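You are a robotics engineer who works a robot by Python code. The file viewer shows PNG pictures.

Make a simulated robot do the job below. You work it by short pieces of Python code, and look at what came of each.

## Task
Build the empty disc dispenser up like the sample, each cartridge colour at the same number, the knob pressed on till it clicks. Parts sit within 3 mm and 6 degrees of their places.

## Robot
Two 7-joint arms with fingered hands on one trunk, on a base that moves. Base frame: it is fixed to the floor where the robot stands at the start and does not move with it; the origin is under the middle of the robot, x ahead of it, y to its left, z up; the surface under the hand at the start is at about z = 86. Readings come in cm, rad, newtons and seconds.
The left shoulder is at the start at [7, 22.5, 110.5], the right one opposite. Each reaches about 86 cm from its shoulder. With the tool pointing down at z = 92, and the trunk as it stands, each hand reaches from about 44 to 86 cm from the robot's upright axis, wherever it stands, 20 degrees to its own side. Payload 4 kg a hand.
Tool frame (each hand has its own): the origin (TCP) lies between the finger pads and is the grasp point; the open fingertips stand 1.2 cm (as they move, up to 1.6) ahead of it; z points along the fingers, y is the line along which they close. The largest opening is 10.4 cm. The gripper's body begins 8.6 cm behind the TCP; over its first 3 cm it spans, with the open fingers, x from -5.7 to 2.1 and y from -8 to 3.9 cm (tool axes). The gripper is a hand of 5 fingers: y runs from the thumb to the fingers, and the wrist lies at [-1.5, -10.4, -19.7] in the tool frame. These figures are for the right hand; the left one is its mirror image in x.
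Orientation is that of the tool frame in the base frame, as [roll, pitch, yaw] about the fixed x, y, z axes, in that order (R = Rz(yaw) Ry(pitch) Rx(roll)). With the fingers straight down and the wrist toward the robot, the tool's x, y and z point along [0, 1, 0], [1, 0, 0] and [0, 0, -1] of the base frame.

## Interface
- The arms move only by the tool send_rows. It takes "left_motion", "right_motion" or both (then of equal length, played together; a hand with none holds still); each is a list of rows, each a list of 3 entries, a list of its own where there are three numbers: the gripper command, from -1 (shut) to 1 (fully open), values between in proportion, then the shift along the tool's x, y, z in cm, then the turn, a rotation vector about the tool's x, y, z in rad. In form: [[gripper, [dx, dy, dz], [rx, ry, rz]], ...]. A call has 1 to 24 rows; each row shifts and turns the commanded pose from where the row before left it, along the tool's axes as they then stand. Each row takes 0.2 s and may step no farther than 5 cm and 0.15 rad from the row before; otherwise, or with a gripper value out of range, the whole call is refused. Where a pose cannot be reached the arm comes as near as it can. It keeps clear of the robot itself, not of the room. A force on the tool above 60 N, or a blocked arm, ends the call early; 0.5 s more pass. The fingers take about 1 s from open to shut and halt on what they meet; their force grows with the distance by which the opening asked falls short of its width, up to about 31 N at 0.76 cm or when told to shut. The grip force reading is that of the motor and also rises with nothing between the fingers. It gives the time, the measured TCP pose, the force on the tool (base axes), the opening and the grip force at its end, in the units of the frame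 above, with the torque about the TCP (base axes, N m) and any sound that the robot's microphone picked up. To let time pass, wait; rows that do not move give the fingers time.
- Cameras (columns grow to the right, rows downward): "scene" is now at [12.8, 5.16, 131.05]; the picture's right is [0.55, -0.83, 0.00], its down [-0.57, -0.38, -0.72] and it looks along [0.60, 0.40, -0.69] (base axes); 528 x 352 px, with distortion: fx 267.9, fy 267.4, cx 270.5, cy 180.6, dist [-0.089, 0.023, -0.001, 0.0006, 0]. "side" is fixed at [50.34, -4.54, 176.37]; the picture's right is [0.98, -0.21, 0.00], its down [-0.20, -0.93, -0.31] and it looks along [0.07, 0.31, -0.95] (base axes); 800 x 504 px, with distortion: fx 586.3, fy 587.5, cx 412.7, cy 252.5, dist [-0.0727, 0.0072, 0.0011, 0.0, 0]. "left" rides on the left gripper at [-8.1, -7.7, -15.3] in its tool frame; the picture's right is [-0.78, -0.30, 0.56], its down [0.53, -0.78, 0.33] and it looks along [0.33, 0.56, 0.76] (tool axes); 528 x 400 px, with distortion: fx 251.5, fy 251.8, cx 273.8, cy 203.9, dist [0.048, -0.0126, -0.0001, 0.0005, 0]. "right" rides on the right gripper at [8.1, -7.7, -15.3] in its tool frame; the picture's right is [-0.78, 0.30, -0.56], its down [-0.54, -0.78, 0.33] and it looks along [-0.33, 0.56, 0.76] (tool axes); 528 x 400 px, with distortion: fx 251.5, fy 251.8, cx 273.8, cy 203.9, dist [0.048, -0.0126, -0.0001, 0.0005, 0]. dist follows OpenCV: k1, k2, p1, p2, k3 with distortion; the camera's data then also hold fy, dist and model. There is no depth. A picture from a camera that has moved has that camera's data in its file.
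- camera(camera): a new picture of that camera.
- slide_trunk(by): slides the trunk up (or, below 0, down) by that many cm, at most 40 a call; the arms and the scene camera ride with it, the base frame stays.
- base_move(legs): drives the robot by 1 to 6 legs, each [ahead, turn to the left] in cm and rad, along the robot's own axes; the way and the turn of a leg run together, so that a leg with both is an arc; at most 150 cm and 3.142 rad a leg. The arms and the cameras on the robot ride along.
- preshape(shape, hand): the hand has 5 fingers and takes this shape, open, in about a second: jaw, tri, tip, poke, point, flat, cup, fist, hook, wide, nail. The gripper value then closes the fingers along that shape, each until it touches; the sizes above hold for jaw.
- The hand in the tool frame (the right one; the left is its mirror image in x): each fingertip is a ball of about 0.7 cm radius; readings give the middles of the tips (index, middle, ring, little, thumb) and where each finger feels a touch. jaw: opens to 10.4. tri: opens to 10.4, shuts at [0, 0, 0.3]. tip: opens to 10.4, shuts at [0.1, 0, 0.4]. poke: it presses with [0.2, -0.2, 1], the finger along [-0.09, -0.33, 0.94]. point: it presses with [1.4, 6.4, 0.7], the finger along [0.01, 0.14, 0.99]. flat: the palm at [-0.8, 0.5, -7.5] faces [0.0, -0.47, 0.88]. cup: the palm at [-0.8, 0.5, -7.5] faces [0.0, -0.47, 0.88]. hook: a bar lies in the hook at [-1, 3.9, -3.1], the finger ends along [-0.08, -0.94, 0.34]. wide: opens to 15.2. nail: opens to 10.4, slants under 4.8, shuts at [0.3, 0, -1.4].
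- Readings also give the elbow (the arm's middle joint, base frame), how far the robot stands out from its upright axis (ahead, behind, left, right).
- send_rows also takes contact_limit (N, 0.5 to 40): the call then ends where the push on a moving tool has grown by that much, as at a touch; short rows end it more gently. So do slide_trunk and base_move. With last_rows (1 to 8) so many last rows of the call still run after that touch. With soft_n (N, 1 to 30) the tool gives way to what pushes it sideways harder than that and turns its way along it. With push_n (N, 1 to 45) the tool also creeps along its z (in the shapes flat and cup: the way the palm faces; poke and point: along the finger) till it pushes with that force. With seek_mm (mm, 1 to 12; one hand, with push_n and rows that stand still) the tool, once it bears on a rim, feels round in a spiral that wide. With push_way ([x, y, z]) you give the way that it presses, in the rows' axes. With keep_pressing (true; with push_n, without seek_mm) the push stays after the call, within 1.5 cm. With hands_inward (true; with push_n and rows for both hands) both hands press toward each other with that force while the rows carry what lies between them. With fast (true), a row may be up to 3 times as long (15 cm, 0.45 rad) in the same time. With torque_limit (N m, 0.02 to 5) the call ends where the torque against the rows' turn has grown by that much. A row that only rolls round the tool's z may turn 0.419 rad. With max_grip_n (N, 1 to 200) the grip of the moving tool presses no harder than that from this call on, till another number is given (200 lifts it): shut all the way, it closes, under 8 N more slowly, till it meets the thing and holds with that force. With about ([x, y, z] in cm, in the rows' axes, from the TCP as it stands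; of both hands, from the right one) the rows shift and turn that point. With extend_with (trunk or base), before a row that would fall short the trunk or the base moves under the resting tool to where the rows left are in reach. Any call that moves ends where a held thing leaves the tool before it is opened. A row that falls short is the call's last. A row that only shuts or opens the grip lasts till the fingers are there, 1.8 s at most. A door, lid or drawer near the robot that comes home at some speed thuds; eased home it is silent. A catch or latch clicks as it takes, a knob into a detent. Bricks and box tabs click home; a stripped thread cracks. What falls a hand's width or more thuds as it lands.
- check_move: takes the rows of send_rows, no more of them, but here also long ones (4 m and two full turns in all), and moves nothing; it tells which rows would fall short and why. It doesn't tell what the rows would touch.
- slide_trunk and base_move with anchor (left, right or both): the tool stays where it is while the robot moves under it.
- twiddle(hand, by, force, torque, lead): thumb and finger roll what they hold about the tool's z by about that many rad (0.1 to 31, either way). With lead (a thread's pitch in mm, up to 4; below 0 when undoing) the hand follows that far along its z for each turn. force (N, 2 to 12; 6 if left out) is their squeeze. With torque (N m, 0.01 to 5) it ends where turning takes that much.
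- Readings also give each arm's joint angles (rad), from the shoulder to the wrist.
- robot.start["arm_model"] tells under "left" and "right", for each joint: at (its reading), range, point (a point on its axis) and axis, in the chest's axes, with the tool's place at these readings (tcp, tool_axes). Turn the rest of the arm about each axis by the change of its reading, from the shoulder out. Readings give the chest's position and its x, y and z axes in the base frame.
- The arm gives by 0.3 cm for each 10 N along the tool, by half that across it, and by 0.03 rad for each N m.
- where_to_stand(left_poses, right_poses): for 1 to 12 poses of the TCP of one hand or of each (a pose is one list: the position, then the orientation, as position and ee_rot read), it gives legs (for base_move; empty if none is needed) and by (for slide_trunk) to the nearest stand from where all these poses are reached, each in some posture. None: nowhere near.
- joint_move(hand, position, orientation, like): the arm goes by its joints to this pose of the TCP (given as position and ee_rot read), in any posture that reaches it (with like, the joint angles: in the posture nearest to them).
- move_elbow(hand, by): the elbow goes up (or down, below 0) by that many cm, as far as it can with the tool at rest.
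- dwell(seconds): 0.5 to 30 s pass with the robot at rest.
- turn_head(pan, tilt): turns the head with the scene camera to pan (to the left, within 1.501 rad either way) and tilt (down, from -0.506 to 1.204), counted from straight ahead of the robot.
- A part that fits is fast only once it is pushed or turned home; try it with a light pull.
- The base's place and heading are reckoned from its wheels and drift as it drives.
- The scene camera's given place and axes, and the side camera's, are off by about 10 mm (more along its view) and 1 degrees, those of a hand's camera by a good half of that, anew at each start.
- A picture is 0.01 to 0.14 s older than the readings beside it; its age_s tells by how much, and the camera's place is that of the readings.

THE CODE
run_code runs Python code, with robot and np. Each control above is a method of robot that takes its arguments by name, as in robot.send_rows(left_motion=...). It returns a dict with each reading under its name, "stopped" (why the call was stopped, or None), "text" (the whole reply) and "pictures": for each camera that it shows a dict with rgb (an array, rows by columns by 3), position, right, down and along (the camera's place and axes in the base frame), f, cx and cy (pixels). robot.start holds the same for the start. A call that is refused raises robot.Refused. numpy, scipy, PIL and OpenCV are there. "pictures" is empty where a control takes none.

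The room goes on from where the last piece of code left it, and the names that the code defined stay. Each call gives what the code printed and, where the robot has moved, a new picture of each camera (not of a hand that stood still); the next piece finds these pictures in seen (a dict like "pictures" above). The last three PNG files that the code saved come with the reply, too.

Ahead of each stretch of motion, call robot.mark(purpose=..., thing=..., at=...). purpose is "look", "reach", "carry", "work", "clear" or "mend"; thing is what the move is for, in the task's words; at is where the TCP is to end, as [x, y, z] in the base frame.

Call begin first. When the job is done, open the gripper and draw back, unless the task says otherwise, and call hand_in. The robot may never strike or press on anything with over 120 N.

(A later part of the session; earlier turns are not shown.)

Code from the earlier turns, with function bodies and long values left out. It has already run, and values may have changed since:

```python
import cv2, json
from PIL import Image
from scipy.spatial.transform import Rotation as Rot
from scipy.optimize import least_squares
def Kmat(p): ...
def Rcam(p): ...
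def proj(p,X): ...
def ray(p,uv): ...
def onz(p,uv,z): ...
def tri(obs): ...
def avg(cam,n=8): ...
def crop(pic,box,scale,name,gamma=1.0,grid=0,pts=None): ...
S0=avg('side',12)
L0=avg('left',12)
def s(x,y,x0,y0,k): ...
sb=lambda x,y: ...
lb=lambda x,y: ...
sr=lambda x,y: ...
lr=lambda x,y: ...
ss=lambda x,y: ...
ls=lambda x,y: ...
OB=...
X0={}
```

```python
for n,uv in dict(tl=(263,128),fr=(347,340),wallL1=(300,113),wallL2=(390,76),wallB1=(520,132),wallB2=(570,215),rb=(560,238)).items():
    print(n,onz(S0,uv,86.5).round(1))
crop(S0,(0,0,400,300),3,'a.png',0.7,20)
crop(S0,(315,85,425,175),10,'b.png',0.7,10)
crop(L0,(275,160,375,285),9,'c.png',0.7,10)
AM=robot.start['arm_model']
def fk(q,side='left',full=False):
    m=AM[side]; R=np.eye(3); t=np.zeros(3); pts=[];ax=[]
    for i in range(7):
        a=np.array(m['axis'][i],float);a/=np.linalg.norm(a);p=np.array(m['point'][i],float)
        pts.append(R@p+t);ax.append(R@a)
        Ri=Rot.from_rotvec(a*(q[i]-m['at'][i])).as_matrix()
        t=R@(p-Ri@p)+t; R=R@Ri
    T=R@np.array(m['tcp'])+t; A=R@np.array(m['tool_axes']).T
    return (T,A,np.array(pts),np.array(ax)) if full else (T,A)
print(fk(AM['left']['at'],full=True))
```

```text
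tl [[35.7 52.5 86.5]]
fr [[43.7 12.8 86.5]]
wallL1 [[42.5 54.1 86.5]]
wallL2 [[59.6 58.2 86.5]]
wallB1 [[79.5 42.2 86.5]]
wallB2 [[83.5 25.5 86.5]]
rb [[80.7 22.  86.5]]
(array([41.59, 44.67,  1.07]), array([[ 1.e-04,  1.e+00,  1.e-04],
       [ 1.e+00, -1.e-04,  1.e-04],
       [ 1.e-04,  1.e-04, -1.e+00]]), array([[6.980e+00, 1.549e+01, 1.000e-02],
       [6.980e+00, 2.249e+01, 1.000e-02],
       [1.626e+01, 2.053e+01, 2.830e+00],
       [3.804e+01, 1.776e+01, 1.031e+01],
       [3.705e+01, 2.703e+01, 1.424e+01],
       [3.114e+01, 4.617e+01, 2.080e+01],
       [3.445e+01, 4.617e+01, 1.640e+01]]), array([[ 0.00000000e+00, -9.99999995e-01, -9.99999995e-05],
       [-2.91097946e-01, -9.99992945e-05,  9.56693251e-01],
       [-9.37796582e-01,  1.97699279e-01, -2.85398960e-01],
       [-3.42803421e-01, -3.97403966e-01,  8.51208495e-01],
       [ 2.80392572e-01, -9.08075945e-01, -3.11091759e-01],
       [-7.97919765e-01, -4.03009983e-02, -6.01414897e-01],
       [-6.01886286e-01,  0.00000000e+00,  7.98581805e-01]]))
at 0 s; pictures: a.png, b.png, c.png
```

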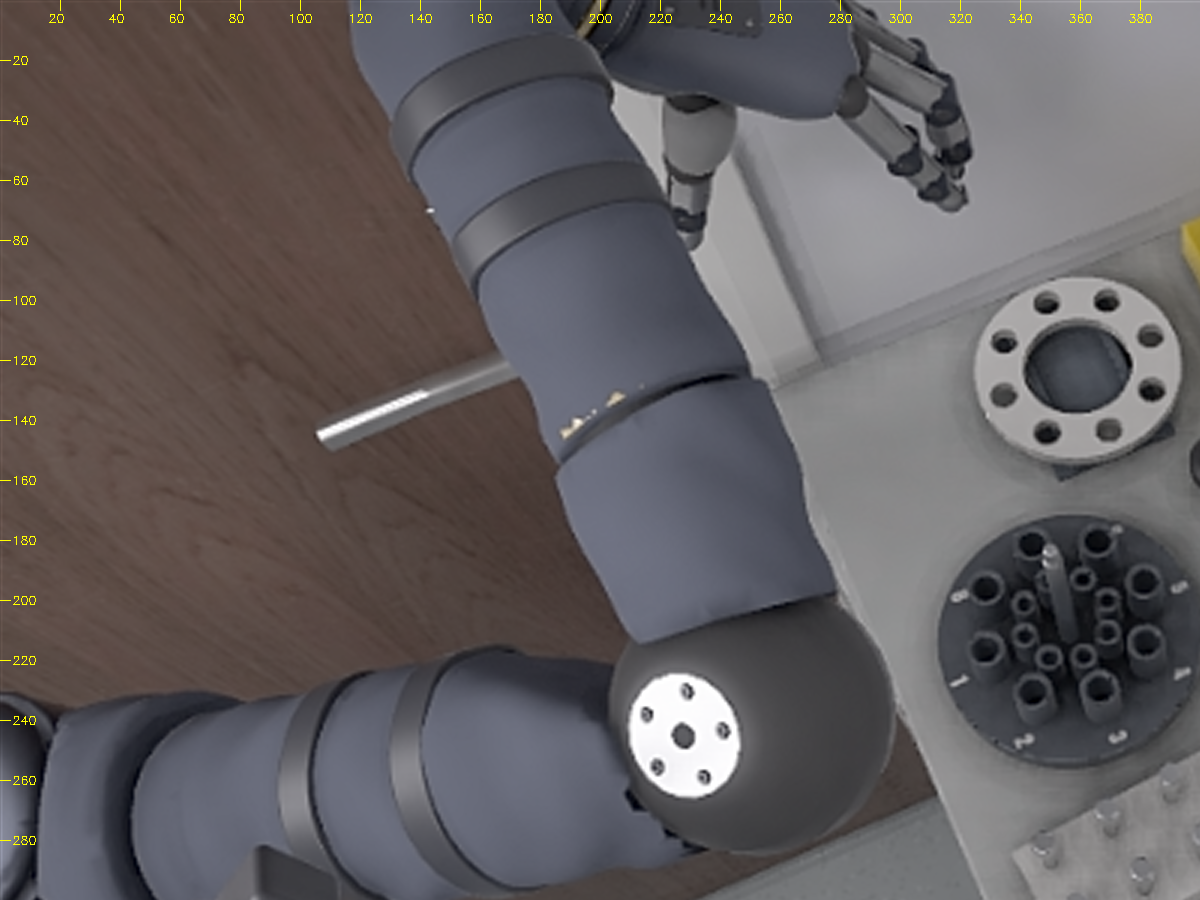

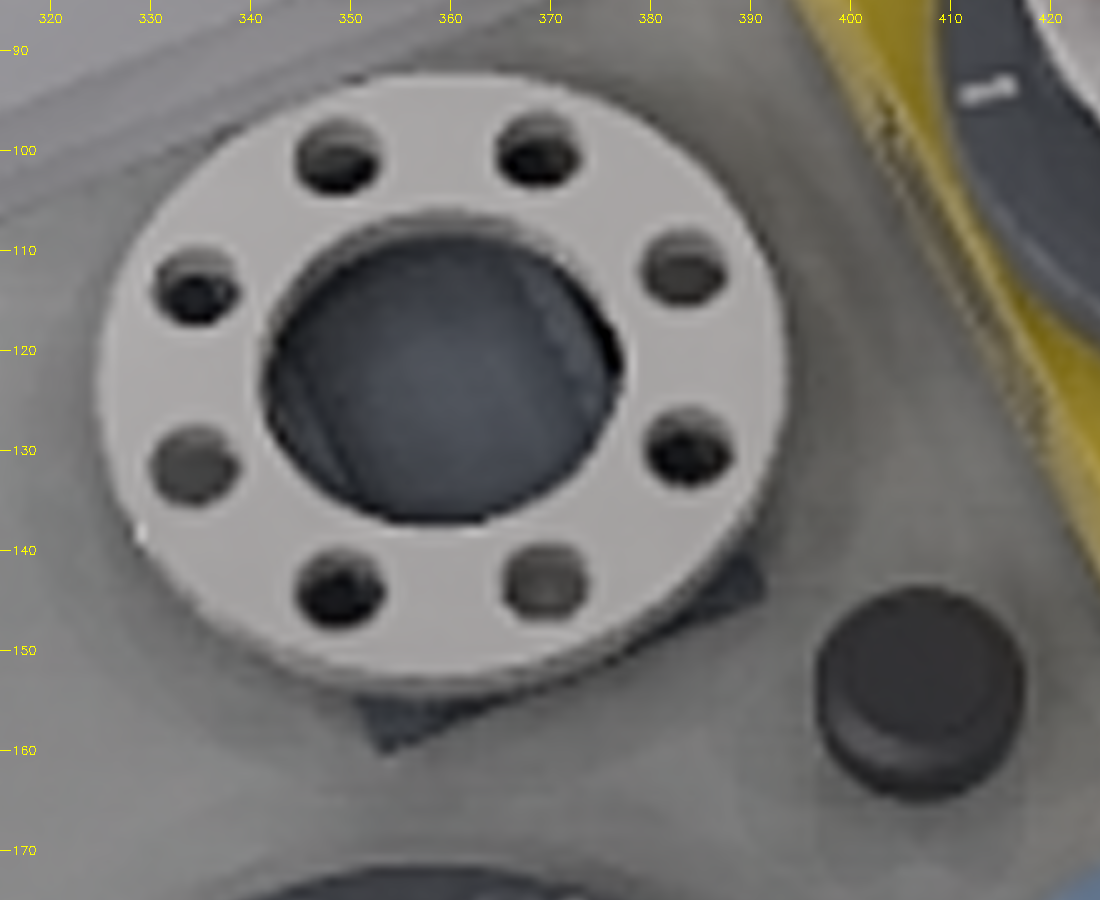

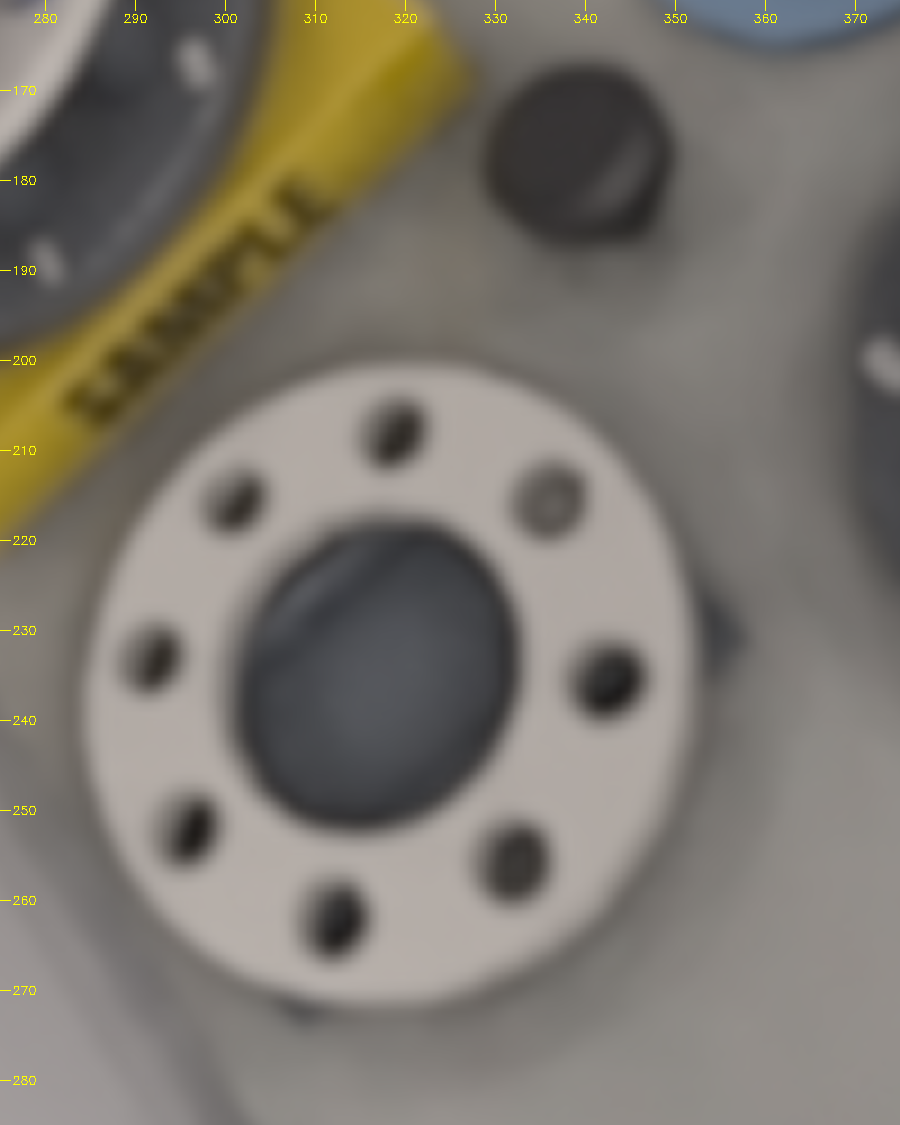

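```python
def Rdown(psi_deg):
    a=np.radians(psi_deg); y=np.array([np.cos(a),np.sin(a),0]); z=np.array([0,0,-1.]); x=np.cross(y,z)
    return np.c_[x,y,z]
RNG=np.array(AM['left']['range'])
def wallL(p): # clearance from left wall
    n=np.array([np.sin(np.radians(13)),-np.cos(np.radians(13))]); return (np.array(p)[:2]-np.array([42.5,54.1]))@n
def wallB(p):
    n=np.array([-np.cos(np.radians(13)),-np.sin(np.radians(13))]); return (np.array(p)[:2]-np.array([79.5,42.2]))@n
def ik(T,A,chz,q0,w=0.02):
    def f(q):
        t,a=fk(q); t=t+[0,0,chz]
        return np.r_[t-T,30*Rot.from_matrix(a@A.T).as_rotvec(),w*(q-q0)]
    r=least_squares(f,np.clip(q0,RNG[:,0]+0.051,RNG[:,1]-0.051),bounds=(RNG[:,0]+0.05,RNG[:,1]-0.05),max_nfev=60)
    return r.x,np.linalg.norm(r.fun[:6])
q0=np.array(AM['left']['at'])
for chz in (110.5,125,140):
    print('chest',chz)
    for nm,T in dict(base=(48.5,32,97),pins=(49,19,94),pur=(77,23,95),pink=(74,38.6,95),ring=(52,47,90)).items():
        out=[]
        for psi in (-60,-30,0,30,60,90,120):
            q,e=ik(np.array(T,float),Rdown(psi),chz,q0)
            el=fk(q,full=True)[2][3]+[0,0,chz]
            out.append(f"{psi}:{'ok' if e<0.1 else 'X'} w{wallL(el):.0f} j6={q[5]:.1f}")
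        print(' ',nm,' | '.join(out))
r=robot.check_move(left_motion=[[1,[-20,5,10],[0,0,0]]]);print(r['text'])
```

```text
chest 110.5
  base -60:ok w39 j6=1.8 | -30:X w39 j6=2.0 | 0:X w38 j6=2.0 | 30:X w39 j6=2.0 | 60:X w39 j6=2.0 | 90:X w39 j6=2.0 | 120:X w38 j6=0.1
  pins -60:X w38 j6=1.3 | -30:X w38 j6=1.1 | 0:X w38 j6=2.0 | 30:X w38 j6=2.0 | 60:X w38 j6=2.0 | 90:X w39 j6=2.0 | 120:X w39 j6=2.0
  pur -60:X w25 j6=1.4 | -30:ok w34 j6=1.3 | 0:ok w39 j6=1.2 | 30:X w39 j6=0.6 | 60:X w39 j6=0.3 | 90:X w39 j6=0.1 | 120:X w37 j6=-1.8
  pink -60:X w17 j6=1.5 | -30:ok w24 j6=1.4 | 0:ok w32 j6=1.3 | 30:ok w36 j6=1.1 | 60:X w39 j6=0.6 | 90:X w31 j6=-1.4 | 120:X w30 j6=-1.7
  ring -60:ok w26 j6=2.0 | -30:ok w30 j6=1.9 | 0:ok w35 j6=1.6 | 30:ok w39 j6=1.4 | 60:ok w39 j6=1.4 | 90:X w37 j6=0.2 | 120:X w32 j6=-0.8
chest 125
  base -60:ok w39 j6=1.8 | -30:ok w39 j6=1.4 | 0:X w37 j6=1.9 | 30:ok w36 j6=1.7 | 60:X w37 j6=1.8 | 90:X w39 j6=0.2 | 120:X w39 j6=0.2
  pins -60:X w39 j6=1.3 | -30:X w39 j6=1.2 | 0:X w39 j6=1.0 | 30:X w36 j6=1.7 | 60:X w37 j6=2.0 | 90:X w39 j6=0.4 | 120:X w39 j6=0.4
  pur -60:X w25 j6=1.2 | -30:ok w32 j6=1.1 | 0:ok w39 j6=0.9 | 30:X w40 j6=0.4 | 60:X w40 j6=0.1 | 90:X w36 j6=-1.4 | 120:X w36 j6=-1.6
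  pink -60:X w18 j6=1.3 | -30:ok w22 j6=1.1 | 0:ok w32 j6=1.0 | 30:ok w35 j6=0.9 | 60:X w38 j6=0.3 | 90:X w33 j6=-1.1 | 120:X w30 j6=-1.5
  ring -60:ok w25 j6=1.9 | -30:ok w29 j6=1.7 | 0:ok w34 j6=1.4 | 30:ok w39 j6=1.1 | 60:ok w39 j6=0.5 | 90:X w34 j6=-0.2 | 120:X w34 j6=-0.5
chest 140
  base -60:ok w38 j6=1.8 | -30:ok w39 j6=1.4 | 0:ok w40 j6=1.0 | 30:X w40 j6=0.7 | 60:X w40 j6=0.3 | 90:X w40 j6=0.1 | 120:X w40 j6=0.1
  pins -60:X w40 j6=1.2 | -30:X w40 j6=1.1 | 0:X w40 j6=1.0 | 30:X w40 j6=0.7 | 60:X w36 j6=1.3 | 90:X w40 j6=0.2 | 120:X w40 j6=0.2
  pur -60:X w25 j6=1.0 | -30:X w26 j6=0.7 | 0:X w29 j6=0.5 | 30:X w39 j6=0.3 | 60:X w35 j6=-0.8 | 90:X w35 j6=-1.1 | 120:X w35 j6=-1.3
  pink -60:X w18 j6=1.1 | -30:X w19 j6=0.8 | 0:X w21 j6=0.6 | 30:X w30 j6=0.4 | 60:X w34 j6=0.1 | 90:X w31 j6=-0.9 | 120:X w31 j6=-1.2
  ring -60:ok w19 j6=1.5 | -30:ok w25 j6=1.4 | 0:ok w30 j6=1.1 | 30:ok w35 j6=0.8 | 60:ok w38 j6=0.4 | 90:X w32 j6=-0.3 | 120:X w33 j6=-0.5
left hand would fall short: row 1 (row 1: the arm would meet the robot's body; short by 7.1 cm and 0.0 rad; another posture of the arm reaches the last pose; with extend_with the robot looks for a place from which the rows are in reach)
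left fingertips at the last pose, as now bent (base frame): [[52.4, 24.1, 101.3], [52.5, 25.8, 101.2], [52.6, 27.5, 101.6], [52.3, 29.0, 103.5], [40.7, 24.7, 101.4]]
at 0 s; pictures: scene, side
```

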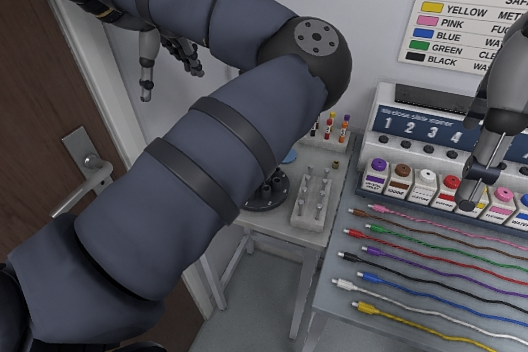

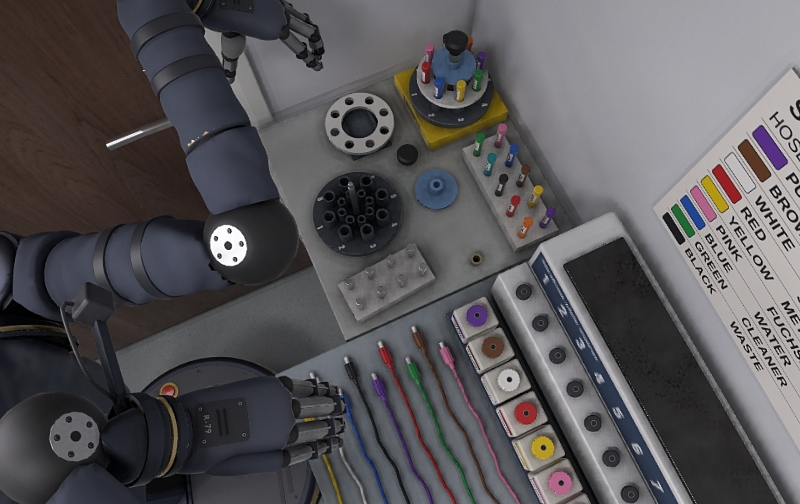

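```python
import time
def mkfk(side):
    m=AM[side]; ax=np.array(m['axis'],float); ax/=np.linalg.norm(ax,axis=1)[:,None]; pt=np.array(m['point'],float); at=np.array(m['at'])
    Ks=[np.array([[0,-a[2],a[1]],[a[2],0,-a[0]],[-a[1],a[0],0]]) for a in ax]; K2=[k@k for k in Ks]; I=np.eye(3)
    tcp=np.array(m['tcp'],float); U,_,Vt=np.linalg.svd(np.array(m['tool_axes']).T); TA=U@Vt
    def f(q):
        R=I;t=np.zeros(3);P=np.zeros((7,3));A=np.zeros((7,3))
        for i in range(7):
            P[i]=R@pt[i]+t;A[i]=R@ax[i];d=q[i]-at[i]
            Ri=I+np.sin(d)*Ks[i]+(1-np.cos(d))*K2[i]
            t=R@(pt[i]-Ri@pt[i])+t;R=R@Ri
        return R@tcp+t,R@TA,P,A
    return f
FK={'left':mkfk('left'),'right':mkfk('right')}
def ik2(T,A,chz,q,side='left',it=60,mg=0.05):
    T=np.array(T,float)-[0,0,chz]; q=np.array(q,float)
    for i in range(it):
        t,a,P,Ax=FK[side](q); e=np.r_[T-t,25*cv2.Rodrigues(A@a.T)[0].ravel()]
        if np.linalg.norm(e)<0.02: return q,True
        J=np.r_[np.cross(Ax,t-P).T,25*Ax.T]
        dq=J.T@np.linalg.solve(J@J.T+4*np.eye(6),e); m=np.abs(dq).max()
        if m>0.4:dq*=0.4/m
        q=np.clip(q+dq,RNG[:,0]+mg,RNG[:,1]-mg)
    return q,False
rng=np.random.default_rng(0)
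def sols(T,A,chz,n=30,side='left'):
    out=[]
    for i in range(n):
        q,ok=ik2(T,A,chz,rng.uniform(RNG[:,0],RNG[:,1]),side)
        if ok: out.append((q,FK[side](q)[2][3]+[0,0,chz]))
    return out
t0=time.time()
for chz in (110.5,130):
  for nm,T in dict(base=(48.5,32,97),pins=(49,19,94),pur=(77,23,95)).items():
    for psi in (-30,12,60):
        so=sols(T,Rdown(psi),chz,40)
        so.sort(key=lambda s:wallL(s[1]))
        print(chz,nm,psi,len(so))
        for q,el in so[::max(1,len(so)//5)]: print('    ',q.round(2),el.round(0),round(wallL(el)))
print(time.time()-t0)
```

```text
110.5 base -30 10
     [-1.1   1.74  1.26  2.02  1.64 -1.03  0.11] [ 14.  55. 113.] -7
     [ 2.59  1.32 -2.52  2.02  1.74 -0.88  0.08] [ 13.  54. 118.] -7
     [-0.24  2.22  0.05  2.02 -0.93  0.47  2.95] [ 14.  49. 130.] -1
     [ 2.58 -0.1   2.51  2.02 -1.71 -0.92 -2.06] [ 26.  20. 138.] 29
     [ 2.48 -0.22  2.39  2.02 -1.61 -1.08 -2.08] [ 28.  17. 135.] 33
110.5 base 12 16
     [ 1.84  1.31 -1.65  2.19 -1.99  1.38 -2.02] [ 17.  54. 113.] -6
     [ 1.25  1.27 -0.98  2.19  1.09 -1.54  1.04] [ 18.  54. 108.] -5
     [ 2.55  1.19 -2.48  2.19  1.24 -1.14  1.22] [ 16.  53. 121.] -5
     [-0.39  2.11  0.38  2.19  1.3  -0.95  1.29] [ 15.  50. 126.] -3
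     [ 0.71  0.9  -0.24  2.19  0.83 -1.92  0.78] [22. 48. 96.] 1
     [-0.26  2.52  0.04  2.19 -1.76  0.53 -1.71] [ 16.  42. 136.] 6
110.5 base 60 13
     [ 1.85  1.03 -1.69  2.09 -1.97  1.91 -1.15] [ 25.  50. 115.] 0
     [ 1.75  1.03 -1.57  2.09 -2.01  1.96 -1.17] [ 25.  50. 114.] 0
     [-0.77  2.26  0.8   2.09  1.37 -1.57  2.1 ] [ 23.  47. 125.] 3
     [ 2.5   0.78 -2.52  2.09 -1.7   1.44 -1.02] [ 23.  45. 129.] 5
     [-0.58  2.44  0.52  2.09  1.49 -1.34  2.13] [ 23.  43. 131.] 6
     [-0.53  2.52  0.43  2.09 -1.6   1.24 -1.  ] [ 22.  41. 133.] 8
     [-0.53  2.52  0.43  2.09 -1.6   1.24 -1.  ] [ 22.  41. 133.] 8
110.5 pins -30 21
     [ 1.6   1.11 -1.49  2.15  1.3  -1.09  0.59] [ 23.  51. 111.] -1
     [ 1.24  1.06 -1.07  2.15 -1.91  1.27 -2.61] [ 24.  50. 106.] -1
     [ 1.01  0.97 -0.78  2.15  1.17 -1.42  0.47] [ 25.  49. 101.] 1
     [ 0.9   0.89 -0.63  2.15 -2.02  1.52 -2.72] [25. 47. 98.] 3
     [-0.52  2.52  0.32  2.15  1.57 -0.28  0.76] [ 22.  41. 133.] 8
     [ 0.68  0.52 -0.23  2.15 -2.26  1.89 -2.95] [27. 38. 89.] 12
110.5 pins 12 13
     [ 1.69  0.93 -1.59  2.23  1.03 -1.55  1.51] [ 28.  48. 113.] 3
     [ 1.22  0.85 -1.05  2.23 -2.27  1.81 -1.82] [ 29.  46. 103.] 5
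     [-0.91  2.34  0.92  2.23  1.16 -1.19  1.7 ] [ 27.  45. 125.] 5
     [ 1.03  0.75 -0.82  2.23  0.76 -1.94  1.2 ] [29. 44. 99.] 7
     [ 1.    0.73 -0.79  2.23 -2.4   1.96 -1.97] [29. 43. 98.] 7
     [-0.68  2.52  0.64  2.23  1.22 -0.96  1.8 ] [ 26.  41. 131.] 9
     [-0.68  2.52  0.64  2.23  1.22 -0.96  1.8 ] [ 26.  41. 131.] 9
110.5 pins 60 7
     [ 1.78  0.64 -1.71  2.02 -1.87  1.96 -0.8 ] [ 34.  41. 116.] 11
     [ 1.78  0.64 -1.71  2.02 -1.87  1.96 -0.8 ] [ 34.  41. 116.] 11
     [ 1.78  0.64 -1.71  2.02 -1.87  1.96 -0.8 ] [ 34.  41. 116.] 11
     [ 1.78  0.64 -1.71  2.02 -1.87  1.96 -0.8 ] [ 34.  41. 116.] 11
     [ 1.78  0.64 -1.71  2.02  1.27 -1.96  2.34] [ 34.  41. 116.] 11
     [ 1.8   0.64 -1.73  2.02 -1.86  1.95 -0.8 ] [ 34.  40. 116.] 11
     [ 2.44  0.27 -2.52  2.02  1.71 -1.23  2.4 ] [ 29.  30. 134.] 20
110.5 pur -30 16
     [ 1.68  0.41 -1.71  0.61 -1.21  0.99  2.75] [ 38.  34. 114.] 19
     [ 1.5   0.38 -1.1   0.61  1.39 -1.16 -0.37] [ 38.  33. 109.] 20
     [ 1.44  0.34 -0.84  0.61  1.17 -1.23 -0.4 ] [ 39.  32. 108.] 21
     [ 1.38  0.26 -0.51  0.61  0.86 -1.32 -0.45] [ 39.  30. 106.] 23
     [ 1.88 -0.06  2.52  0.61 -1.96 -0.98 -1.04] [ 39.  22. 119.] 31
     [ 1.58 -0.18  1.38  0.61 -0.89 -1.32 -0.99] [ 40.  19. 111.] 34
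110.5 pur 12 15
     [ 1.66  0.42 -1.62  0.88 -1.92  1.12 -2.38] [ 38.  34. 113.] 18
     [ 1.82  0.38 -2.02  0.88 -1.61  0.96 -2.35] [ 37.  33. 117.] 19
     [ 1.91  0.33 -2.26  0.88 -1.4   0.86 -2.36] [ 37.  32. 120.] 21
     [ 1.98  0.26 -2.52  0.88  2.01 -0.75  0.74] [ 37.  30. 122.] 23
     [ 1.23  0.1  -0.23  0.88  0.09 -1.46  0.3 ] [ 39.  25. 101.] 27
110.5 pur 60 16
     [ 1.65 -0.03 -1.71  0.2  -2.04  1.43 -1.84] [ 40.  20. 113.] 33
     [ 1.6  -0.04 -1.12  0.2   0.52 -1.47  1.26] [ 40.  19. 112.] 33
     [ 1.71 -0.06 -2.37  0.2   1.77 -1.37  1.31] [ 40.  19. 114.] 33
     [ 1.55 -0.1  -0.27  0.19  2.81  1.48 -1.97] [ 40.  19. 112.] 34
     [ 1.71 -0.18  2.52  0.2   0.05  1.29 -1.94] [ 40.  18. 114.] 35
     [ 1.62 -0.21  1.37  0.19 -1.95 -1.35  1.11] [ 40.  17. 112.] 35
130 base -30 22
     [ 0.77  1.33 -1.09  1.95  1.22 -0.72  0.12] [ 14.  54. 124.] -6
     [ 1.89  1.28 -2.38  1.95  1.25 -0.43  0.31] [ 18.  54. 132.] -5
     [ 1.99  1.24 -2.52  1.95  1.24 -0.38  0.35] [ 18.  53. 133.] -5
     [-0.91  2.15  0.2   1.95  0.86 -0.12  0.92] [ 23.  50. 140.] 0
     [-0.87  2.38  0.    1.95 -1.01 -0.16  2.95] [ 27.  45. 144.] 5
     [ 1.99 -0.1   2.52  1.95  2.04  1.06  0.62] [ 38.  20. 142.] 32
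130 base 12 22
     [ 1.02  1.26 -1.4   2.12  0.6  -1.11  1.31] [ 17.  53. 124.] -5
     [ 0.48  1.16 -0.76  2.12  0.57 -1.24  1.1 ] [ 15.  52. 118.] -4
     [ 1.88  1.14 -2.42  2.12  0.59 -0.92  1.64] [ 22.  52. 133.] -3
     [-1.1   2.1   0.5   2.12 -2.57  0.84 -1.36] [ 23.  50. 136.] -1
     [ 0.1   0.55 -0.04  2.12 -2.81  1.54 -2.66] [ 12.  40. 102.] 7
     [ 0.23 -0.14  0.4   2.12 -0.08 -1.64 -0.26] [16. 19. 99.] 29
130 base 60 17
     [ 1.13  1.   -1.47  2.02 -2.47  1.75 -1.07] [ 25.  49. 122.] 1
     [ 1.36  0.99 -1.75  2.02 -2.38  1.66 -0.97] [ 26.  49. 125.] 1
     [ 0.56  0.82 -0.75  2.02 -2.81  1.95 -1.44] [ 21.  46. 111.] 3
     [ 1.94  0.75 -2.52  2.02  1.01 -1.3   2.47] [ 31.  44. 137.] 7
     [ 0.25 -0.05  0.07  2.02 -0.6  -1.81  0.69] [17. 21. 99.] 26
     [ 0.3  -0.35  0.3   2.02 -0.82 -1.59  0.44] [ 18.  12. 101.] 36
130 pins -30 15
     [ 0.76  1.   -1.13  2.02 -2.36  0.93 -2.62] [ 21.  49. 117.] 0
     [ 0.51  0.9  -0.8   2.02  0.76 -1.06  0.36] [ 19.  47. 112.] 1
     [ 0.19  0.45 -0.23  2.02  0.6  -1.4  -0.08] [ 15.  36. 101.] 11
     [ 0.15  0.18 -0.03  2.02  0.46 -1.55 -0.33] [14. 28. 98.] 19
     [ 0.17 -0.09  0.16  2.02  0.29 -1.65 -0.6 ] [15. 20. 98.] 27
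130 pins 12 13
     [ 1.06  0.88 -1.54  2.09  0.46 -1.38  1.56] [ 27.  47. 119.] 4
     [ 1.24  0.87 -1.75  2.09 -2.64  1.33 -1.47] [ 28.  46. 122.] 4
     [ 1.48  0.82 -2.03  2.09 -2.6   1.24 -1.31] [ 31.  45. 127.] 6
     [ 0.36  0.59 -0.65  2.09  0.18 -1.58  0.97] [ 18.  40. 104.] 8
     [ 1.81  0.62 -2.46  2.09  0.59 -1.06  2.14] [ 34.  41. 135.] 11
     [ 0.14  0.18 -0.26  2.09 -0.09 -1.6   0.48] [13. 28. 98.] 19
     [ 0.09 -0.35  0.09  2.09 -0.37 -1.47 -0.07] [12. 11. 99.] 35
130 pins 60 8
     [ 1.08  0.61 -1.5   1.89  0.64 -1.93  2.26] [ 32.  40. 117.] 12
     [ 1.32  0.59 -1.79  1.89 -2.31  1.79 -0.72] [ 34.  39. 123.] 13
     [ 1.53  0.53 -2.05  1.89 -2.17  1.64 -0.6 ] [ 36.  38. 128.] 15
     [ 1.65  0.46 -2.21  1.89 -2.07  1.52 -0.53] [ 37.  36. 131.] 17
     [ 1.66  0.46 -2.22  1.89  1.07 -1.51  2.62] [ 37.  36. 131.] 17
     [ 1.87  0.26 -2.52  1.89  1.25 -1.24  2.74] [ 38.  30. 138.] 23
     [ 0.23 -0.11 -0.29  1.89  2.43  1.89 -2.11] [16. 18. 99.] 29
     [ 0.18 -0.35 -0.1   1.89  2.22  1.7  -2.29] [ 15.  11. 100.] 36
130 pur -30 17
     [ 1.33  0.24 -1.59  0.27  1.99 -0.78 -0.71] [ 39.  28. 122.] 24
     [ 1.22  0.19 -0.66  0.27  1.09 -0.91 -0.71] [ 38.  28. 120.] 25
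     [ 1.43  0.19 -2.52  0.27 -0.13  0.71  2.29] [ 39.  27. 124.] 25
     [ 1.21  0.06  0.4   0.25  0.12 -0.98 -0.86] [ 38.  25. 120.] 27
     [ 1.39 -0.01  2.05  0.27  1.73  0.86  2.08] [ 39.  24. 123.] 29
     [ 1.32 -0.02  1.48  0.27  2.28  0.94  2.12] [ 39.  24. 122.] 29
130 pur 12 19
     [ 1.26  0.34 -1.41  0.71  0.89 -0.88  0.78] [ 37.  32. 121.] 21
     [ 1.07  0.23 -0.74  0.71 -2.72  1.02 -2.59] [ 36.  29. 116.] 23
     [ 1.58  0.22 -2.46  0.71  1.74 -0.54  0.91] [ 39.  28. 129.] 24
     [ 0.99 -0.11  0.3   0.71 -0.38 -1.03  0.12] [ 36.  19. 114.] 32
     [ 1.08 -0.25  0.79  0.71 -0.75 -0.93 -0.07] [ 36.  16. 116.] 36
     [ 1.2  -0.32  1.2   0.71 -1.05 -0.82 -0.18] [ 37.  14. 119.] 38
     [ 1.31 -0.35  1.55  0.71  1.83  0.71  2.89] [ 38.  13. 122.] 39
130 pur 60 0
21.69055700302124
at 0 s; pictures: none, as the robot has not moved
```

```python
def ik3(T,A,chz,q,j2=0.0,it=80,mg=0.04):
    T=np.array(T,float)-[0,0,chz]; q=np.array(q,float)
    for i in range(it):
        t,a,P,Ax=FK['left'](q); e=np.r_[T-t,25*cv2.Rodrigues(A@a.T)[0].ravel()]
        J=np.r_[np.cross(Ax,t-P).T,25*Ax.T]
        Jp=J.T@np.linalg.inv(J@J.T+1*np.eye(6)); g=np.zeros(7); g[1]=j2-q[1]; g[2]=-0.1*q[2]
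        n=np.linalg.svd(J)[2][-1]
        dq=Jp@e+(0.8*n*(n@g) if i<it-15 else 0); m=np.abs(dq).max()
        if m>0.3:dq*=0.3/m
        q=np.clip(q+dq,RNG[:,0]+mg,RNG[:,1]-mg)
    return q,np.linalg.norm(e)<0.05
qd=np.array([0.3,0,0,1.9,0,-1.4,0.2])
for chz in (128,134,140,144):
  print('chest',chz)
  for nm,T in dict(base=(48.5,32,96),baseH=(48.5,32,106),pins=(45,15,93),pur=(77,23,94.5),pink=(74,38.6,94.5),ring=(52,47,89)).items():
    out=[]
    for psi in (-75,-55,-35,-10,13,35,58,80,100):
        q,ok=ik3(T,Rdown(psi),chz,qd); el=FK['left'](q)[2][3]+[0,0,chz]
        out.append(f"{psi}:"+(f"{q[5]:.1f}/w{wallL(el):.0f}" if ok else 'X'))
    print('  ',nm,' '.join(out))
HP=np.array([[x,y,z] for x in(-2.4,5.8) for y in(-8,8) for z in(-12.9,1)]+[[-11,-7.7,-15.3],[6.5,-10.4,-19.7]])
def pathcheck(qa,qb,chz):
    for t in np.linspace(0,1,11):
        q=qa+(qb-qa)*t;T,A,P,_=FK['left'](q);T=T+[0,0,chz];H=T+HP@A.T;el=P[3]+[0,0,chz]
        print(round(t,1),T.round(0),'el',el.round(0),'wallL',round(min(wallL(h) for h in H),1),'wallB',round(min(wallB(h) for h in H),1),'minz',H[:,2].min().round(0),'miny',H[:,1].min().round(0))
for T in [(48,32,112),(50,25,120)]:
    qg,ok=ik3(T,Rdown(13),134,qd);print(qg.round(2),ok)
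    pathcheck(q0,qg,134)
```

```text
chest 128
   base -75:X -55:X -35:-1.9/w23 -10:-1.8/w23 13:-1.7/w24 35:-1.7/w24 58:-1.8/w25 80:X 100:X
   baseH -75:X -55:X -35:X -10:X 13:X 35:X 58:X 80:X 100:X
   pins -75:-2.0/w25 -55:-1.8/w24 -35:-1.7/w24 -10:-1.6/w24 13:-1.7/w25 35:-1.8/w26 58:X 80:X 100:X
   pur -75:X -55:X -35:X -10:-1.1/w28 13:-1.1/w29 35:-1.2/w31 58:X 80:X 100:X
   pink -75:X -55:X -35:X -10:-1.2/w23 13:-1.1/w25 35:-1.1/w26 58:-1.2/w27 80:X 100:X
   ring -75:X -55:-1.9/w19 -35:-1.8/w20 -10:-1.6/w21 13:-1.4/w22 35:-1.4/w22 58:-1.4/w23 80:-1.6/w24 100:-1.7/w24
chest 134
   base -75:X -55:-1.9/w23 -35:-1.7/w23 -10:-1.5/w22 13:-1.5/w23 35:-1.5/w23 58:-1.7/w24 80:-1.9/w25 100:X
   baseH -75:X -55:X -35:X -10:-1.9/w24 13:-1.8/w24 35:-1.8/w25 58:-2.0/w26 80:X 100:X
   pins -75:-1.8/w24 -55:-1.6/w24 -35:-1.5/w23 -10:-1.4/w23 13:-1.4/w24 35:-1.6/w25 58:-1.9/w26 80:X 100:X
   pur -75:X -55:X -35:X -10:-0.9/w28 13:-0.9/w29 35:-0.9/w32 58:X 80:X 100:X
   pink -75:X -55:X -35:X -10:-0.9/w21 13:-0.9/w24 35:-1.0/w25 58:-1.0/w26 80:X 100:X
   ring -75:-1.8/w15 -55:-1.8/w17 -35:-1.6/w19 -10:-1.4/w20 13:-1.2/w21 35:-1.2/w22 58:-1.3/w23 80:-1.4/w23 100:-1.6/w24
chest 140
   base -75:-1.9/w23 -55:-1.8/w22 -35:-1.6/w22 -10:-1.4/w22 13:-1.3/w22 35:-1.3/w23 58:-1.5/w24 80:-1.7/w25 100:-1.9/w26
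   baseH -75:X -55:X -35:-1.9/w23 -10:-1.7/w23 13:-1.6/w23 35:-1.7/w24 58:-1.8/w25 80:-2.0/w26 100:X
   pins -75:-1.7/w24 -55:-1.5/w23 -35:-1.3/w23 -10:-1.2/w23 13:-1.2/w23 35:-1.4/w24 58:-1.7/w26 80:-1.9/w27 100:X
   pur -75:X -55:X -35:X -10:X 13:X 35:X 58:X 80:X 100:X
   pink -75:X -55:X -35:X -10:X 13:-0.7/w22 35:-0.7/w24 58:X 80:X 100:X
   ring -75:-1.4/w10 -55:-1.6/w15 -35:-1.4/w18 -10:-1.2/w20 13:-1.1/w21 35:-1.0/w21 58:-1.1/w22 80:-1.3/w23 100:-1.4/w24
chest 144
   base -75:-1.8/w22 -55:-1.7/w22 -35:-1.5/w22 -10:-1.2/w22 13:-1.1/w22 35:-1.2/w23 58:-1.4/w24 80:-1.6/w25 100:-1.8/w25
   baseH -75:X -55:-1.9/w23 -35:-1.7/w23 -10:-1.5/w22 13:-1.5/w23 35:-1.5/w23 58:-1.7/w24 80:-1.9/w25 100:X
   pins -75:-1.5/w24 -55:-1.3/w23 -35:-1.2/w23 -10:-1.0/w23 13:-1.1/w23 35:-1.3/w24 58:-1.6/w26 80:-1.8/w27 100:X
   pur -75:X -55:X -35:X -10:X 13:X 35:X 58:X 80:X 100:X
   pink -75:X -55:X -35:X -10:X 13:X 35:X 58:X 80:X 100:X
   ring -75:X -55:-1.4/w12 -35:-1.3/w16 -10:-1.1/w19 13:-0.9/w20 35:-0.9/w21 58:-1.0/w22 80:-1.2/w23 100:-1.3/w23
[ 0.46 -0.01  0.32  2.23 -0.09 -1.97 -0.18] False
0.0 [ 42.  45. 135.] el [ 38.  18. 144.] wallL 0.3 wallB 27.3 minz 134.0 miny 34.0
0.1 [ 34.  54. 133.] el [ 39.  18. 140.] wallL -7.7 wallB 29.4 minz 128.0 miny 37.0
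0.2 [ 26.  60. 137.] el [ 40.  19. 136.] wallL -16.6 wallB 33.2 minz 131.0 miny 40.0
0.3 [ 21.  62. 147.] el [ 40.  19. 131.] wallL -19.5 wallB 37.0 minz 137.0 miny 43.0
0.4 [ 23.  58. 158.] el [ 39.  20. 127.] wallL -16.2 wallB 39.3 minz 144.0 miny 43.0
0.5 [ 32.  52. 165.] el [ 38.  20. 122.] wallL -8.4 wallB 38.2 minz 146.0 miny 40.0
0.6 [ 44.  44. 164.] el [ 36.  21. 118.] wallL -2.8 wallB 28.2 minz 141.0 miny 35.0
0.7 [ 55.  39. 155.] el [ 34.  21. 114.] wallL 3.3 wallB 20.0 minz 138.0 miny 30.0
0.8 [ 60.  35. 140.] el [ 31.  22. 111.] wallL 9.3 wallB 14.8 minz 131.0 miny 25.0
0.9 [ 58.  33. 125.] el [ 27.  22. 108.] wallL 14.0 wallB 16.0 minz 118.0 miny 22.0
1.0 [ 49.  32. 113.] el [ 23.  23. 105.] wallL 16.3 wallB 23.9 minz 111.0 miny 20.0
[ 0.79 -0.36  0.33  2.19 -0.66 -1.97 -0.48] False
0.0 [ 42.  45. 135.] el [ 38.  18. 144.] wallL 0.3 wallB 27.3 minz 134.0 miny 34.0
0.1 [ 34.  53. 134.] el [ 39.  17. 141.] wallL -6.5 wallB 29.4 minz 129.0 miny 36.0
0.2 [ 26.  58. 139.] el [ 39.  17. 138.] wallL -14.1 wallB 33.1 minz 132.0 miny 38.0
0.3 [ 22.  59. 150.] el [ 39.  16. 134.] wallL -16.6 wallB 37.3 minz 139.0 miny 40.0
0.4 [ 25.  56. 161.] el [ 39.  15. 131.] wallL -13.5 wallB 38.8 minz 146.0 miny 39.0
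0.5 [ 34.  49. 168.] el [ 38.  15. 128.] wallL -6.4 wallB 35.5 minz 149.0 miny 35.0
0.6 [ 46.  43. 167.] el [ 38.  14. 125.] wallL 0.5 wallB 26.1 minz 145.0 miny 30.0
0.7 [ 56.  38. 159.] el [ 36.  13. 122.] wallL 6.6 wallB 20.9 minz 143.0 miny 25.0
0.8 [ 61.  34. 146.] el [ 35.  13. 119.] wallL 12.7 wallB 15.6 minz 136.0 miny 20.0
0.9 [ 59.  31. 132.] el [ 33.  12. 116.] wallL 17.8 wallB 15.3 minz 126.0 miny 17.0
1.0 [ 51.  29. 121.] el [ 30.  11. 114.] wallL 20.5 wallB 22.6 minz 119.0 miny 14.0
at 0 s; pictures: none, as the robot has not moved
```

```python
from scipy.optimize import minimize
CH=140.5
qg,ok=ik3((50,29,112),Rdown(13),CH,qd);print(qg.round(2),ok)
HP=np.array([[x,y,z] for x in(-2.4,5.8) for y in(-7,7.5) for z in(-9,1)]+[[-11,-7.7,-15.3],[6.5,-10.4,-19.7]])
nL=np.array([np.sin(np.radians(13)),-np.cos(np.radians(13)),0]);nB=np.array([-np.cos(np.radians(13)),-np.sin(np.radians(13)),0])
def seg(qa,qb,n=9):
    Ts=[];pen=0
    for t in np.linspace(0,1,n):
        T,A,P,_=FK['left'](qa+(qb-qa)*t);T=T+[0,0,CH];H=T+HP@A.T;Ts.append(T)
        wl=((H-[42.5,54.1,0])@nL).min();wb=((H-[79.5,42.2,0])@nB).min()
        if t>0: pen+=max(0,min(8,2+20*t if qa is q0 else 8)-wl)**2
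        pen+=max(0,8-wb)**2+max(0,108-H[:,2].min())**2+max(0,25-H[:,0].min())**2
        d=np.linalg.norm(H-[35,4,CH+18],axis=1).min();pen+=max(0,22-d)**2
    Ts=np.array(Ts);u=Ts[-1]-Ts[0];u/=np.linalg.norm(u);dev=np.linalg.norm((Ts-Ts[0])-np.outer((Ts-Ts[0])@u,u),axis=1).max()
    pen+=max(0,dev-14)**2+max(0,min(Ts[0,2],Ts[-1,2])-3-Ts[:,2].min())**2
    return np.linalg.norm(np.diff(Ts,axis=0),axis=1).sum()+10*np.linalg.norm(qb-qa),pen
def cost(qv):
    a,pa=seg(q0,qv);b,pb=seg(qv,qg);return a+b+3*(pa+pb)
res=[]
for i in range(10):
    x0=np.clip((q0+qg)/2+rng.normal(0,0.6,7),RNG[:,0]+0.15,RNG[:,1]-0.15)
    r=minimize(cost,x0,method='L-BFGS-B',bounds=list(zip(RNG[:,0]+0.12,RNG[:,1]-0.12)),options=dict(maxiter=40))
    res.append((r.fun,r.x));print(round(r.fun,1),r.x.round(2),np.round(seg(q0,r.x),1),np.round(seg(r.x,qg),1))
res.sort(key=lambda a:a[0]);qv=res[0][1]
pathcheck(q0,qv,CH);pathcheck(qv,qg,CH)
```

```text
[ 0.29  0.01  0.19  2.15 -0.06 -1.79 -0.  ] True
704.5 [-0.05 -0.28  0.05  1.58 -0.9   1.89  1.54] [105.6 122.3] [109.  41.]
220.9 [ 0.88 -0.28 -0.68  0.57  1.45  1.89  2.88] [78.2  6.7] [1.224e+02 1.000e-01]
2607.2 [ 2.2  -0.01 -1.27  0.15 -0.89 -1.89 -2.39] [240.8 656.2] [134.3  87.8]
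220.9 [ 0.9  -0.28 -0.71  0.54  1.44  1.89  2.88] [79.1  6.5] [122.2   0. ]
221.0 [ 0.91 -0.28 -0.73  0.5   1.41  1.89  2.87] [79.9  6.3] [1.219e+02 1.000e-01]
704.5 [-0.05 -0.28  0.06  1.58 -0.89  1.89  1.54] [105.4 122.6] [108.9  40.8]
3468.8 [ 2.62  0.49 -1.79  0.15  2.74 -1.88 -2.85] [235.2 909.5] [149.2 118.7]
691.3 [-0.07 -0.28 -0.09  1.56 -0.44  1.89  0.69] [ 94.5 130.8] [100.   34.8]
221.9 [ 0.83 -0.28 -0.58  0.71  1.51  1.89  2.88] [74.7  7.9] [1.233e+02 1.000e-01]
221.0 [ 0.89 -0.28 -0.69  0.57  1.45  1.89  2.88] [78.2  6.7] [122.4   0. ]
0.0 [ 42.  45. 142.] el [ 38.  18. 151.] wallL 0.3 wallB 27.8 minz 141.0 miny 34.0
0.1 [ 43.  45. 144.] el [ 39.  17. 148.] wallL 2.0 wallB 25.4 minz 142.0 miny 32.0
0.2 [ 45.  44. 146.] el [ 39.  17. 145.] wallL 4.0 wallB 22.8 minz 143.0 miny 28.0
0.3 [ 48.  42. 148.] el [ 39.  16. 142.] wallL 6.8 wallB 20.1 minz 143.0 miny 24.0
0.4 [ 51.  39. 148.] el [ 39.  16. 139.] wallL 10.0 wallB 17.4 minz 143.0 miny 20.0
0.5 [ 54.  36. 147.] el [ 39.  15. 136.] wallL 14.3 wallB 15.1 minz 143.0 miny 15.0
0.6 [ 57.  31. 145.] el [ 38.  14. 133.] wallL 19.6 wallB 13.3 minz 141.0 miny 12.0
0.7 [ 59.  27. 142.] el [ 37.  14. 130.] wallL 25.5 wallB 12.3 minz 133.0 miny 6.0
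0.8 [ 60.  23. 137.] el [ 36.  13. 128.] wallL 30.6 wallB 12.3 minz 124.0 miny -0.0
0.9 [ 61.  19. 132.] el [ 34.  13. 125.] wallL 34.9 wallB 13.5 minz 116.0 miny -5.0
1.0 [ 60.  15. 126.] el [ 32.  12. 122.] wallL 39.1 wallB 15.7 minz 108.0 miny -7.0
0.0 [ 60.  15. 126.] el [ 32.  12. 122.] wallL 39.1 wallB 15.7 minz 108.0 miny -7.0
0.1 [ 66.  13. 130.] el [ 32.  13. 120.] wallL 42.8 wallB 12.1 minz 112.0 miny -7.0
0.2 [ 70.  10. 134.] el [ 31.  14. 119.] wallL 44.5 wallB 9.0 minz 117.0 miny -6.0
0.3 [ 72.   6. 136.] el [ 29.  15. 117.] wallL 42.3 wallB 7.9 minz 121.0 miny -4.0
0.4 [ 73.   3. 137.] el [ 28.  16. 116.] wallL 41.3 wallB 7.8 minz 120.0 miny -5.0
0.5 [ 73.   1. 136.] el [ 27.  18. 115.] wallL 42.0 wallB 8.0 minz 120.0 miny -6.0
0.6 [ 72.   2. 132.] el [ 25.  19. 113.] wallL 43.3 wallB 8.2 minz 121.0 miny -3.0
0.7 [ 70.   6. 126.] el [ 24.  20. 112.] wallL 36.1 wallB 9.1 minz 119.0 miny 1.0
0.8 [ 66.  13. 120.] el [ 22.  21. 111.] wallL 29.3 wallB 11.5 minz 113.0 miny 8.0
0.9 [ 60.  21. 115.] el [ 20.  22. 110.] wallL 23.8 wallB 16.4 minz 110.0 miny 13.0
1.0 [ 50.  29. 112.] el [ 18.  23. 109.] wallL 19.6 wallB 24.2 minz 111.0 miny 17.0
at 0 s; pictures: none, as the robot has not moved
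```

```python
def ik4(T,A,chz,q,it=90,mg=0.0):
    T=np.array(T,float)-[0,0,chz]; q=np.array(q,float)
    for i in range(it):
        t,a,P,Ax=FK['left'](q); e=np.r_[T-t,25*cv2.Rodrigues(A@a.T)[0].ravel()]
        J=np.r_[np.cross(Ax,t-P).T,25*Ax.T]
        Jp=J.T@np.linalg.inv(J@J.T+1*np.eye(6))
        wl=np.exp(-(q-RNG[:,0])/0.1);wh=np.exp(-(RNG[:,1]-q)/0.1); wl[3]=wh[3]=0
        g=(wl-wh)/(wl.sum()+wh.sum())*0.06
        n=np.linalg.svd(J)[2][-1]
        dq=Jp@e+(n*(n@g)*3*(1-i/it) if i<it-10 else 0); m=np.abs(dq).max()
        if m>0.3:dq*=0.3/m
        q=q+dq
    mgs=np.minimum(q-RNG[:,0],RNG[:,1]-q)
    return q,np.linalg.norm(e)<0.05,mgs.min(),int(mgs.argmin())+1
qf=np.array([0.6,-0.3,0.5,1.9,2.5,1.5,2.5])
for chz in (130,137,144):
  print('chest',chz)
  for nm,T in dict(base=(48.5,32,96),baseH=(48.5,32,104),pins=(45,15,93),pin2=(55,23,93),pur=(77,23,94.5),pink=(74,38.6,94.5),ring=(52,47,89)).items():
    out=[]
    for psi in (-75,-55,-35,-10,13,35,58):
        q,ok,mg,j=ik4(T,Rdown(psi),chz,qf); el=FK['left'](q)[2][3]+[0,0,chz]
        out.append(f"{psi}:"+(f"{mg:.2f}(j{j})" if ok else 'X'))
    print('  ',nm,' '.join(out))
```

```text
chest 130
   base -75:-0.08(j6) -55:0.00(j2) -35:-0.05(j2) -10:-0.09(j2) 13:-0.04(j5) 35:-0.03(j2) 58:-0.31(j7)
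   baseH -75:-0.41(j6) -55:-0.15(j6) -35:-0.05(j2) -10:-0.03(j2) 13:0.06(j5) 35:0.02(j2) 58:-0.25(j7)
   pins -75:-0.20(j2) -55:-0.23(j2) -35:-0.23(j5) -10:-0.12(j5) 13:-0.09(j7) 35:-0.38(j7) 58:-0.77(j7)
   pin2 -75:-0.02(j2) -55:-0.08(j2) -35:-0.12(j2) -10:-0.10(j5) 13:0.02(j2) 35:-0.22(j7) 58:-0.60(j7)
   pur -75:X -55:X -35:X -10:0.19(j2) 13:0.03(j7) 35:-0.71(j7) 58:X
   pink -75:X -55:X -35:X -10:0.43(j2) 13:0.28(j2) 35:-0.15(j7) 58:-0.94(j7)
   ring -75:0.38(j6) -55:0.47(j6) -35:0.50(j2) -10:0.40(j2) 13:0.20(j2) 35:0.11(j2) 58:-0.02(j2)
chest 137
   base -75:0.10(j2) -55:0.03(j2) -35:-0.06(j2) -10:-0.14(j2) 13:-0.10(j5) 35:-0.07(j2) 58:-0.34(j2)
   baseH -75:-0.12(j6) -55:0.00(j2) -35:-0.05(j2) -10:-0.08(j2) 13:-0.03(j5) 35:-0.03(j2) 58:-0.30(j7)
   pins -75:-0.20(j2) -55:-0.25(j2) -35:-0.28(j5) -10:-0.17(j5) 13:-0.10(j2) 35:-0.40(j7) 58:-0.85(j7)
   pin2 -75:0.01(j2) -55:-0.07(j2) -35:-0.14(j2) -10:-0.13(j5) 13:0.01(j2) 35:-0.24(j2) 58:-0.68(j7)
   pur -75:X -55:X -35:X -10:X 13:-0.23(j7) 35:X 58:X
   pink -75:X -55:X -35:X -10:X 13:0.39(j2) 35:-0.39(j7) 58:X
   ring -75:0.46(j6) -55:0.52(j6) -35:0.50(j3) -10:0.40(j3) 13:0.23(j5) 35:0.10(j5) 58:0.07(j2)
chest 144
   base -75:0.17(j2) -55:0.11(j2) -35:0.03(j2) -10:-0.14(j2) 13:-0.16(j5) 35:-0.08(j2) 58:-0.36(j2)
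   baseH -75:0.09(j2) -55:0.02(j2) -35:-0.06(j2) -10:-0.14(j2) 13:-0.09(j5) 35:-0.06(j2) 58:-0.33(j2)
   pins -75:-0.19(j2) -55:-0.26(j2) -35:-0.30(j5) -10:-0.24(j5) 13:-0.11(j2) 35:-0.42(j2) 58:-1.00(j7)
   pin2 -75:0.08(j2) -55:-0.02(j2) -35:-0.12(j2) -10:-0.16(j5) 13:0.01(j2) 35:-0.26(j2) 58:-0.85(j7)
   pur -75:X -55:X -35:X -10:X 13:X 35:X 58:X
   pink -75:X -55:X -35:X -10:X 13:X 35:X 58:X
   ring -75:X -55:0.40(j4) -35:0.47(j3) -10:0.33(j5) 13:0.16(j5) 35:0.05(j5) 58:0.20(j2)
at 0 s; pictures: none, as the robot has not moved
```

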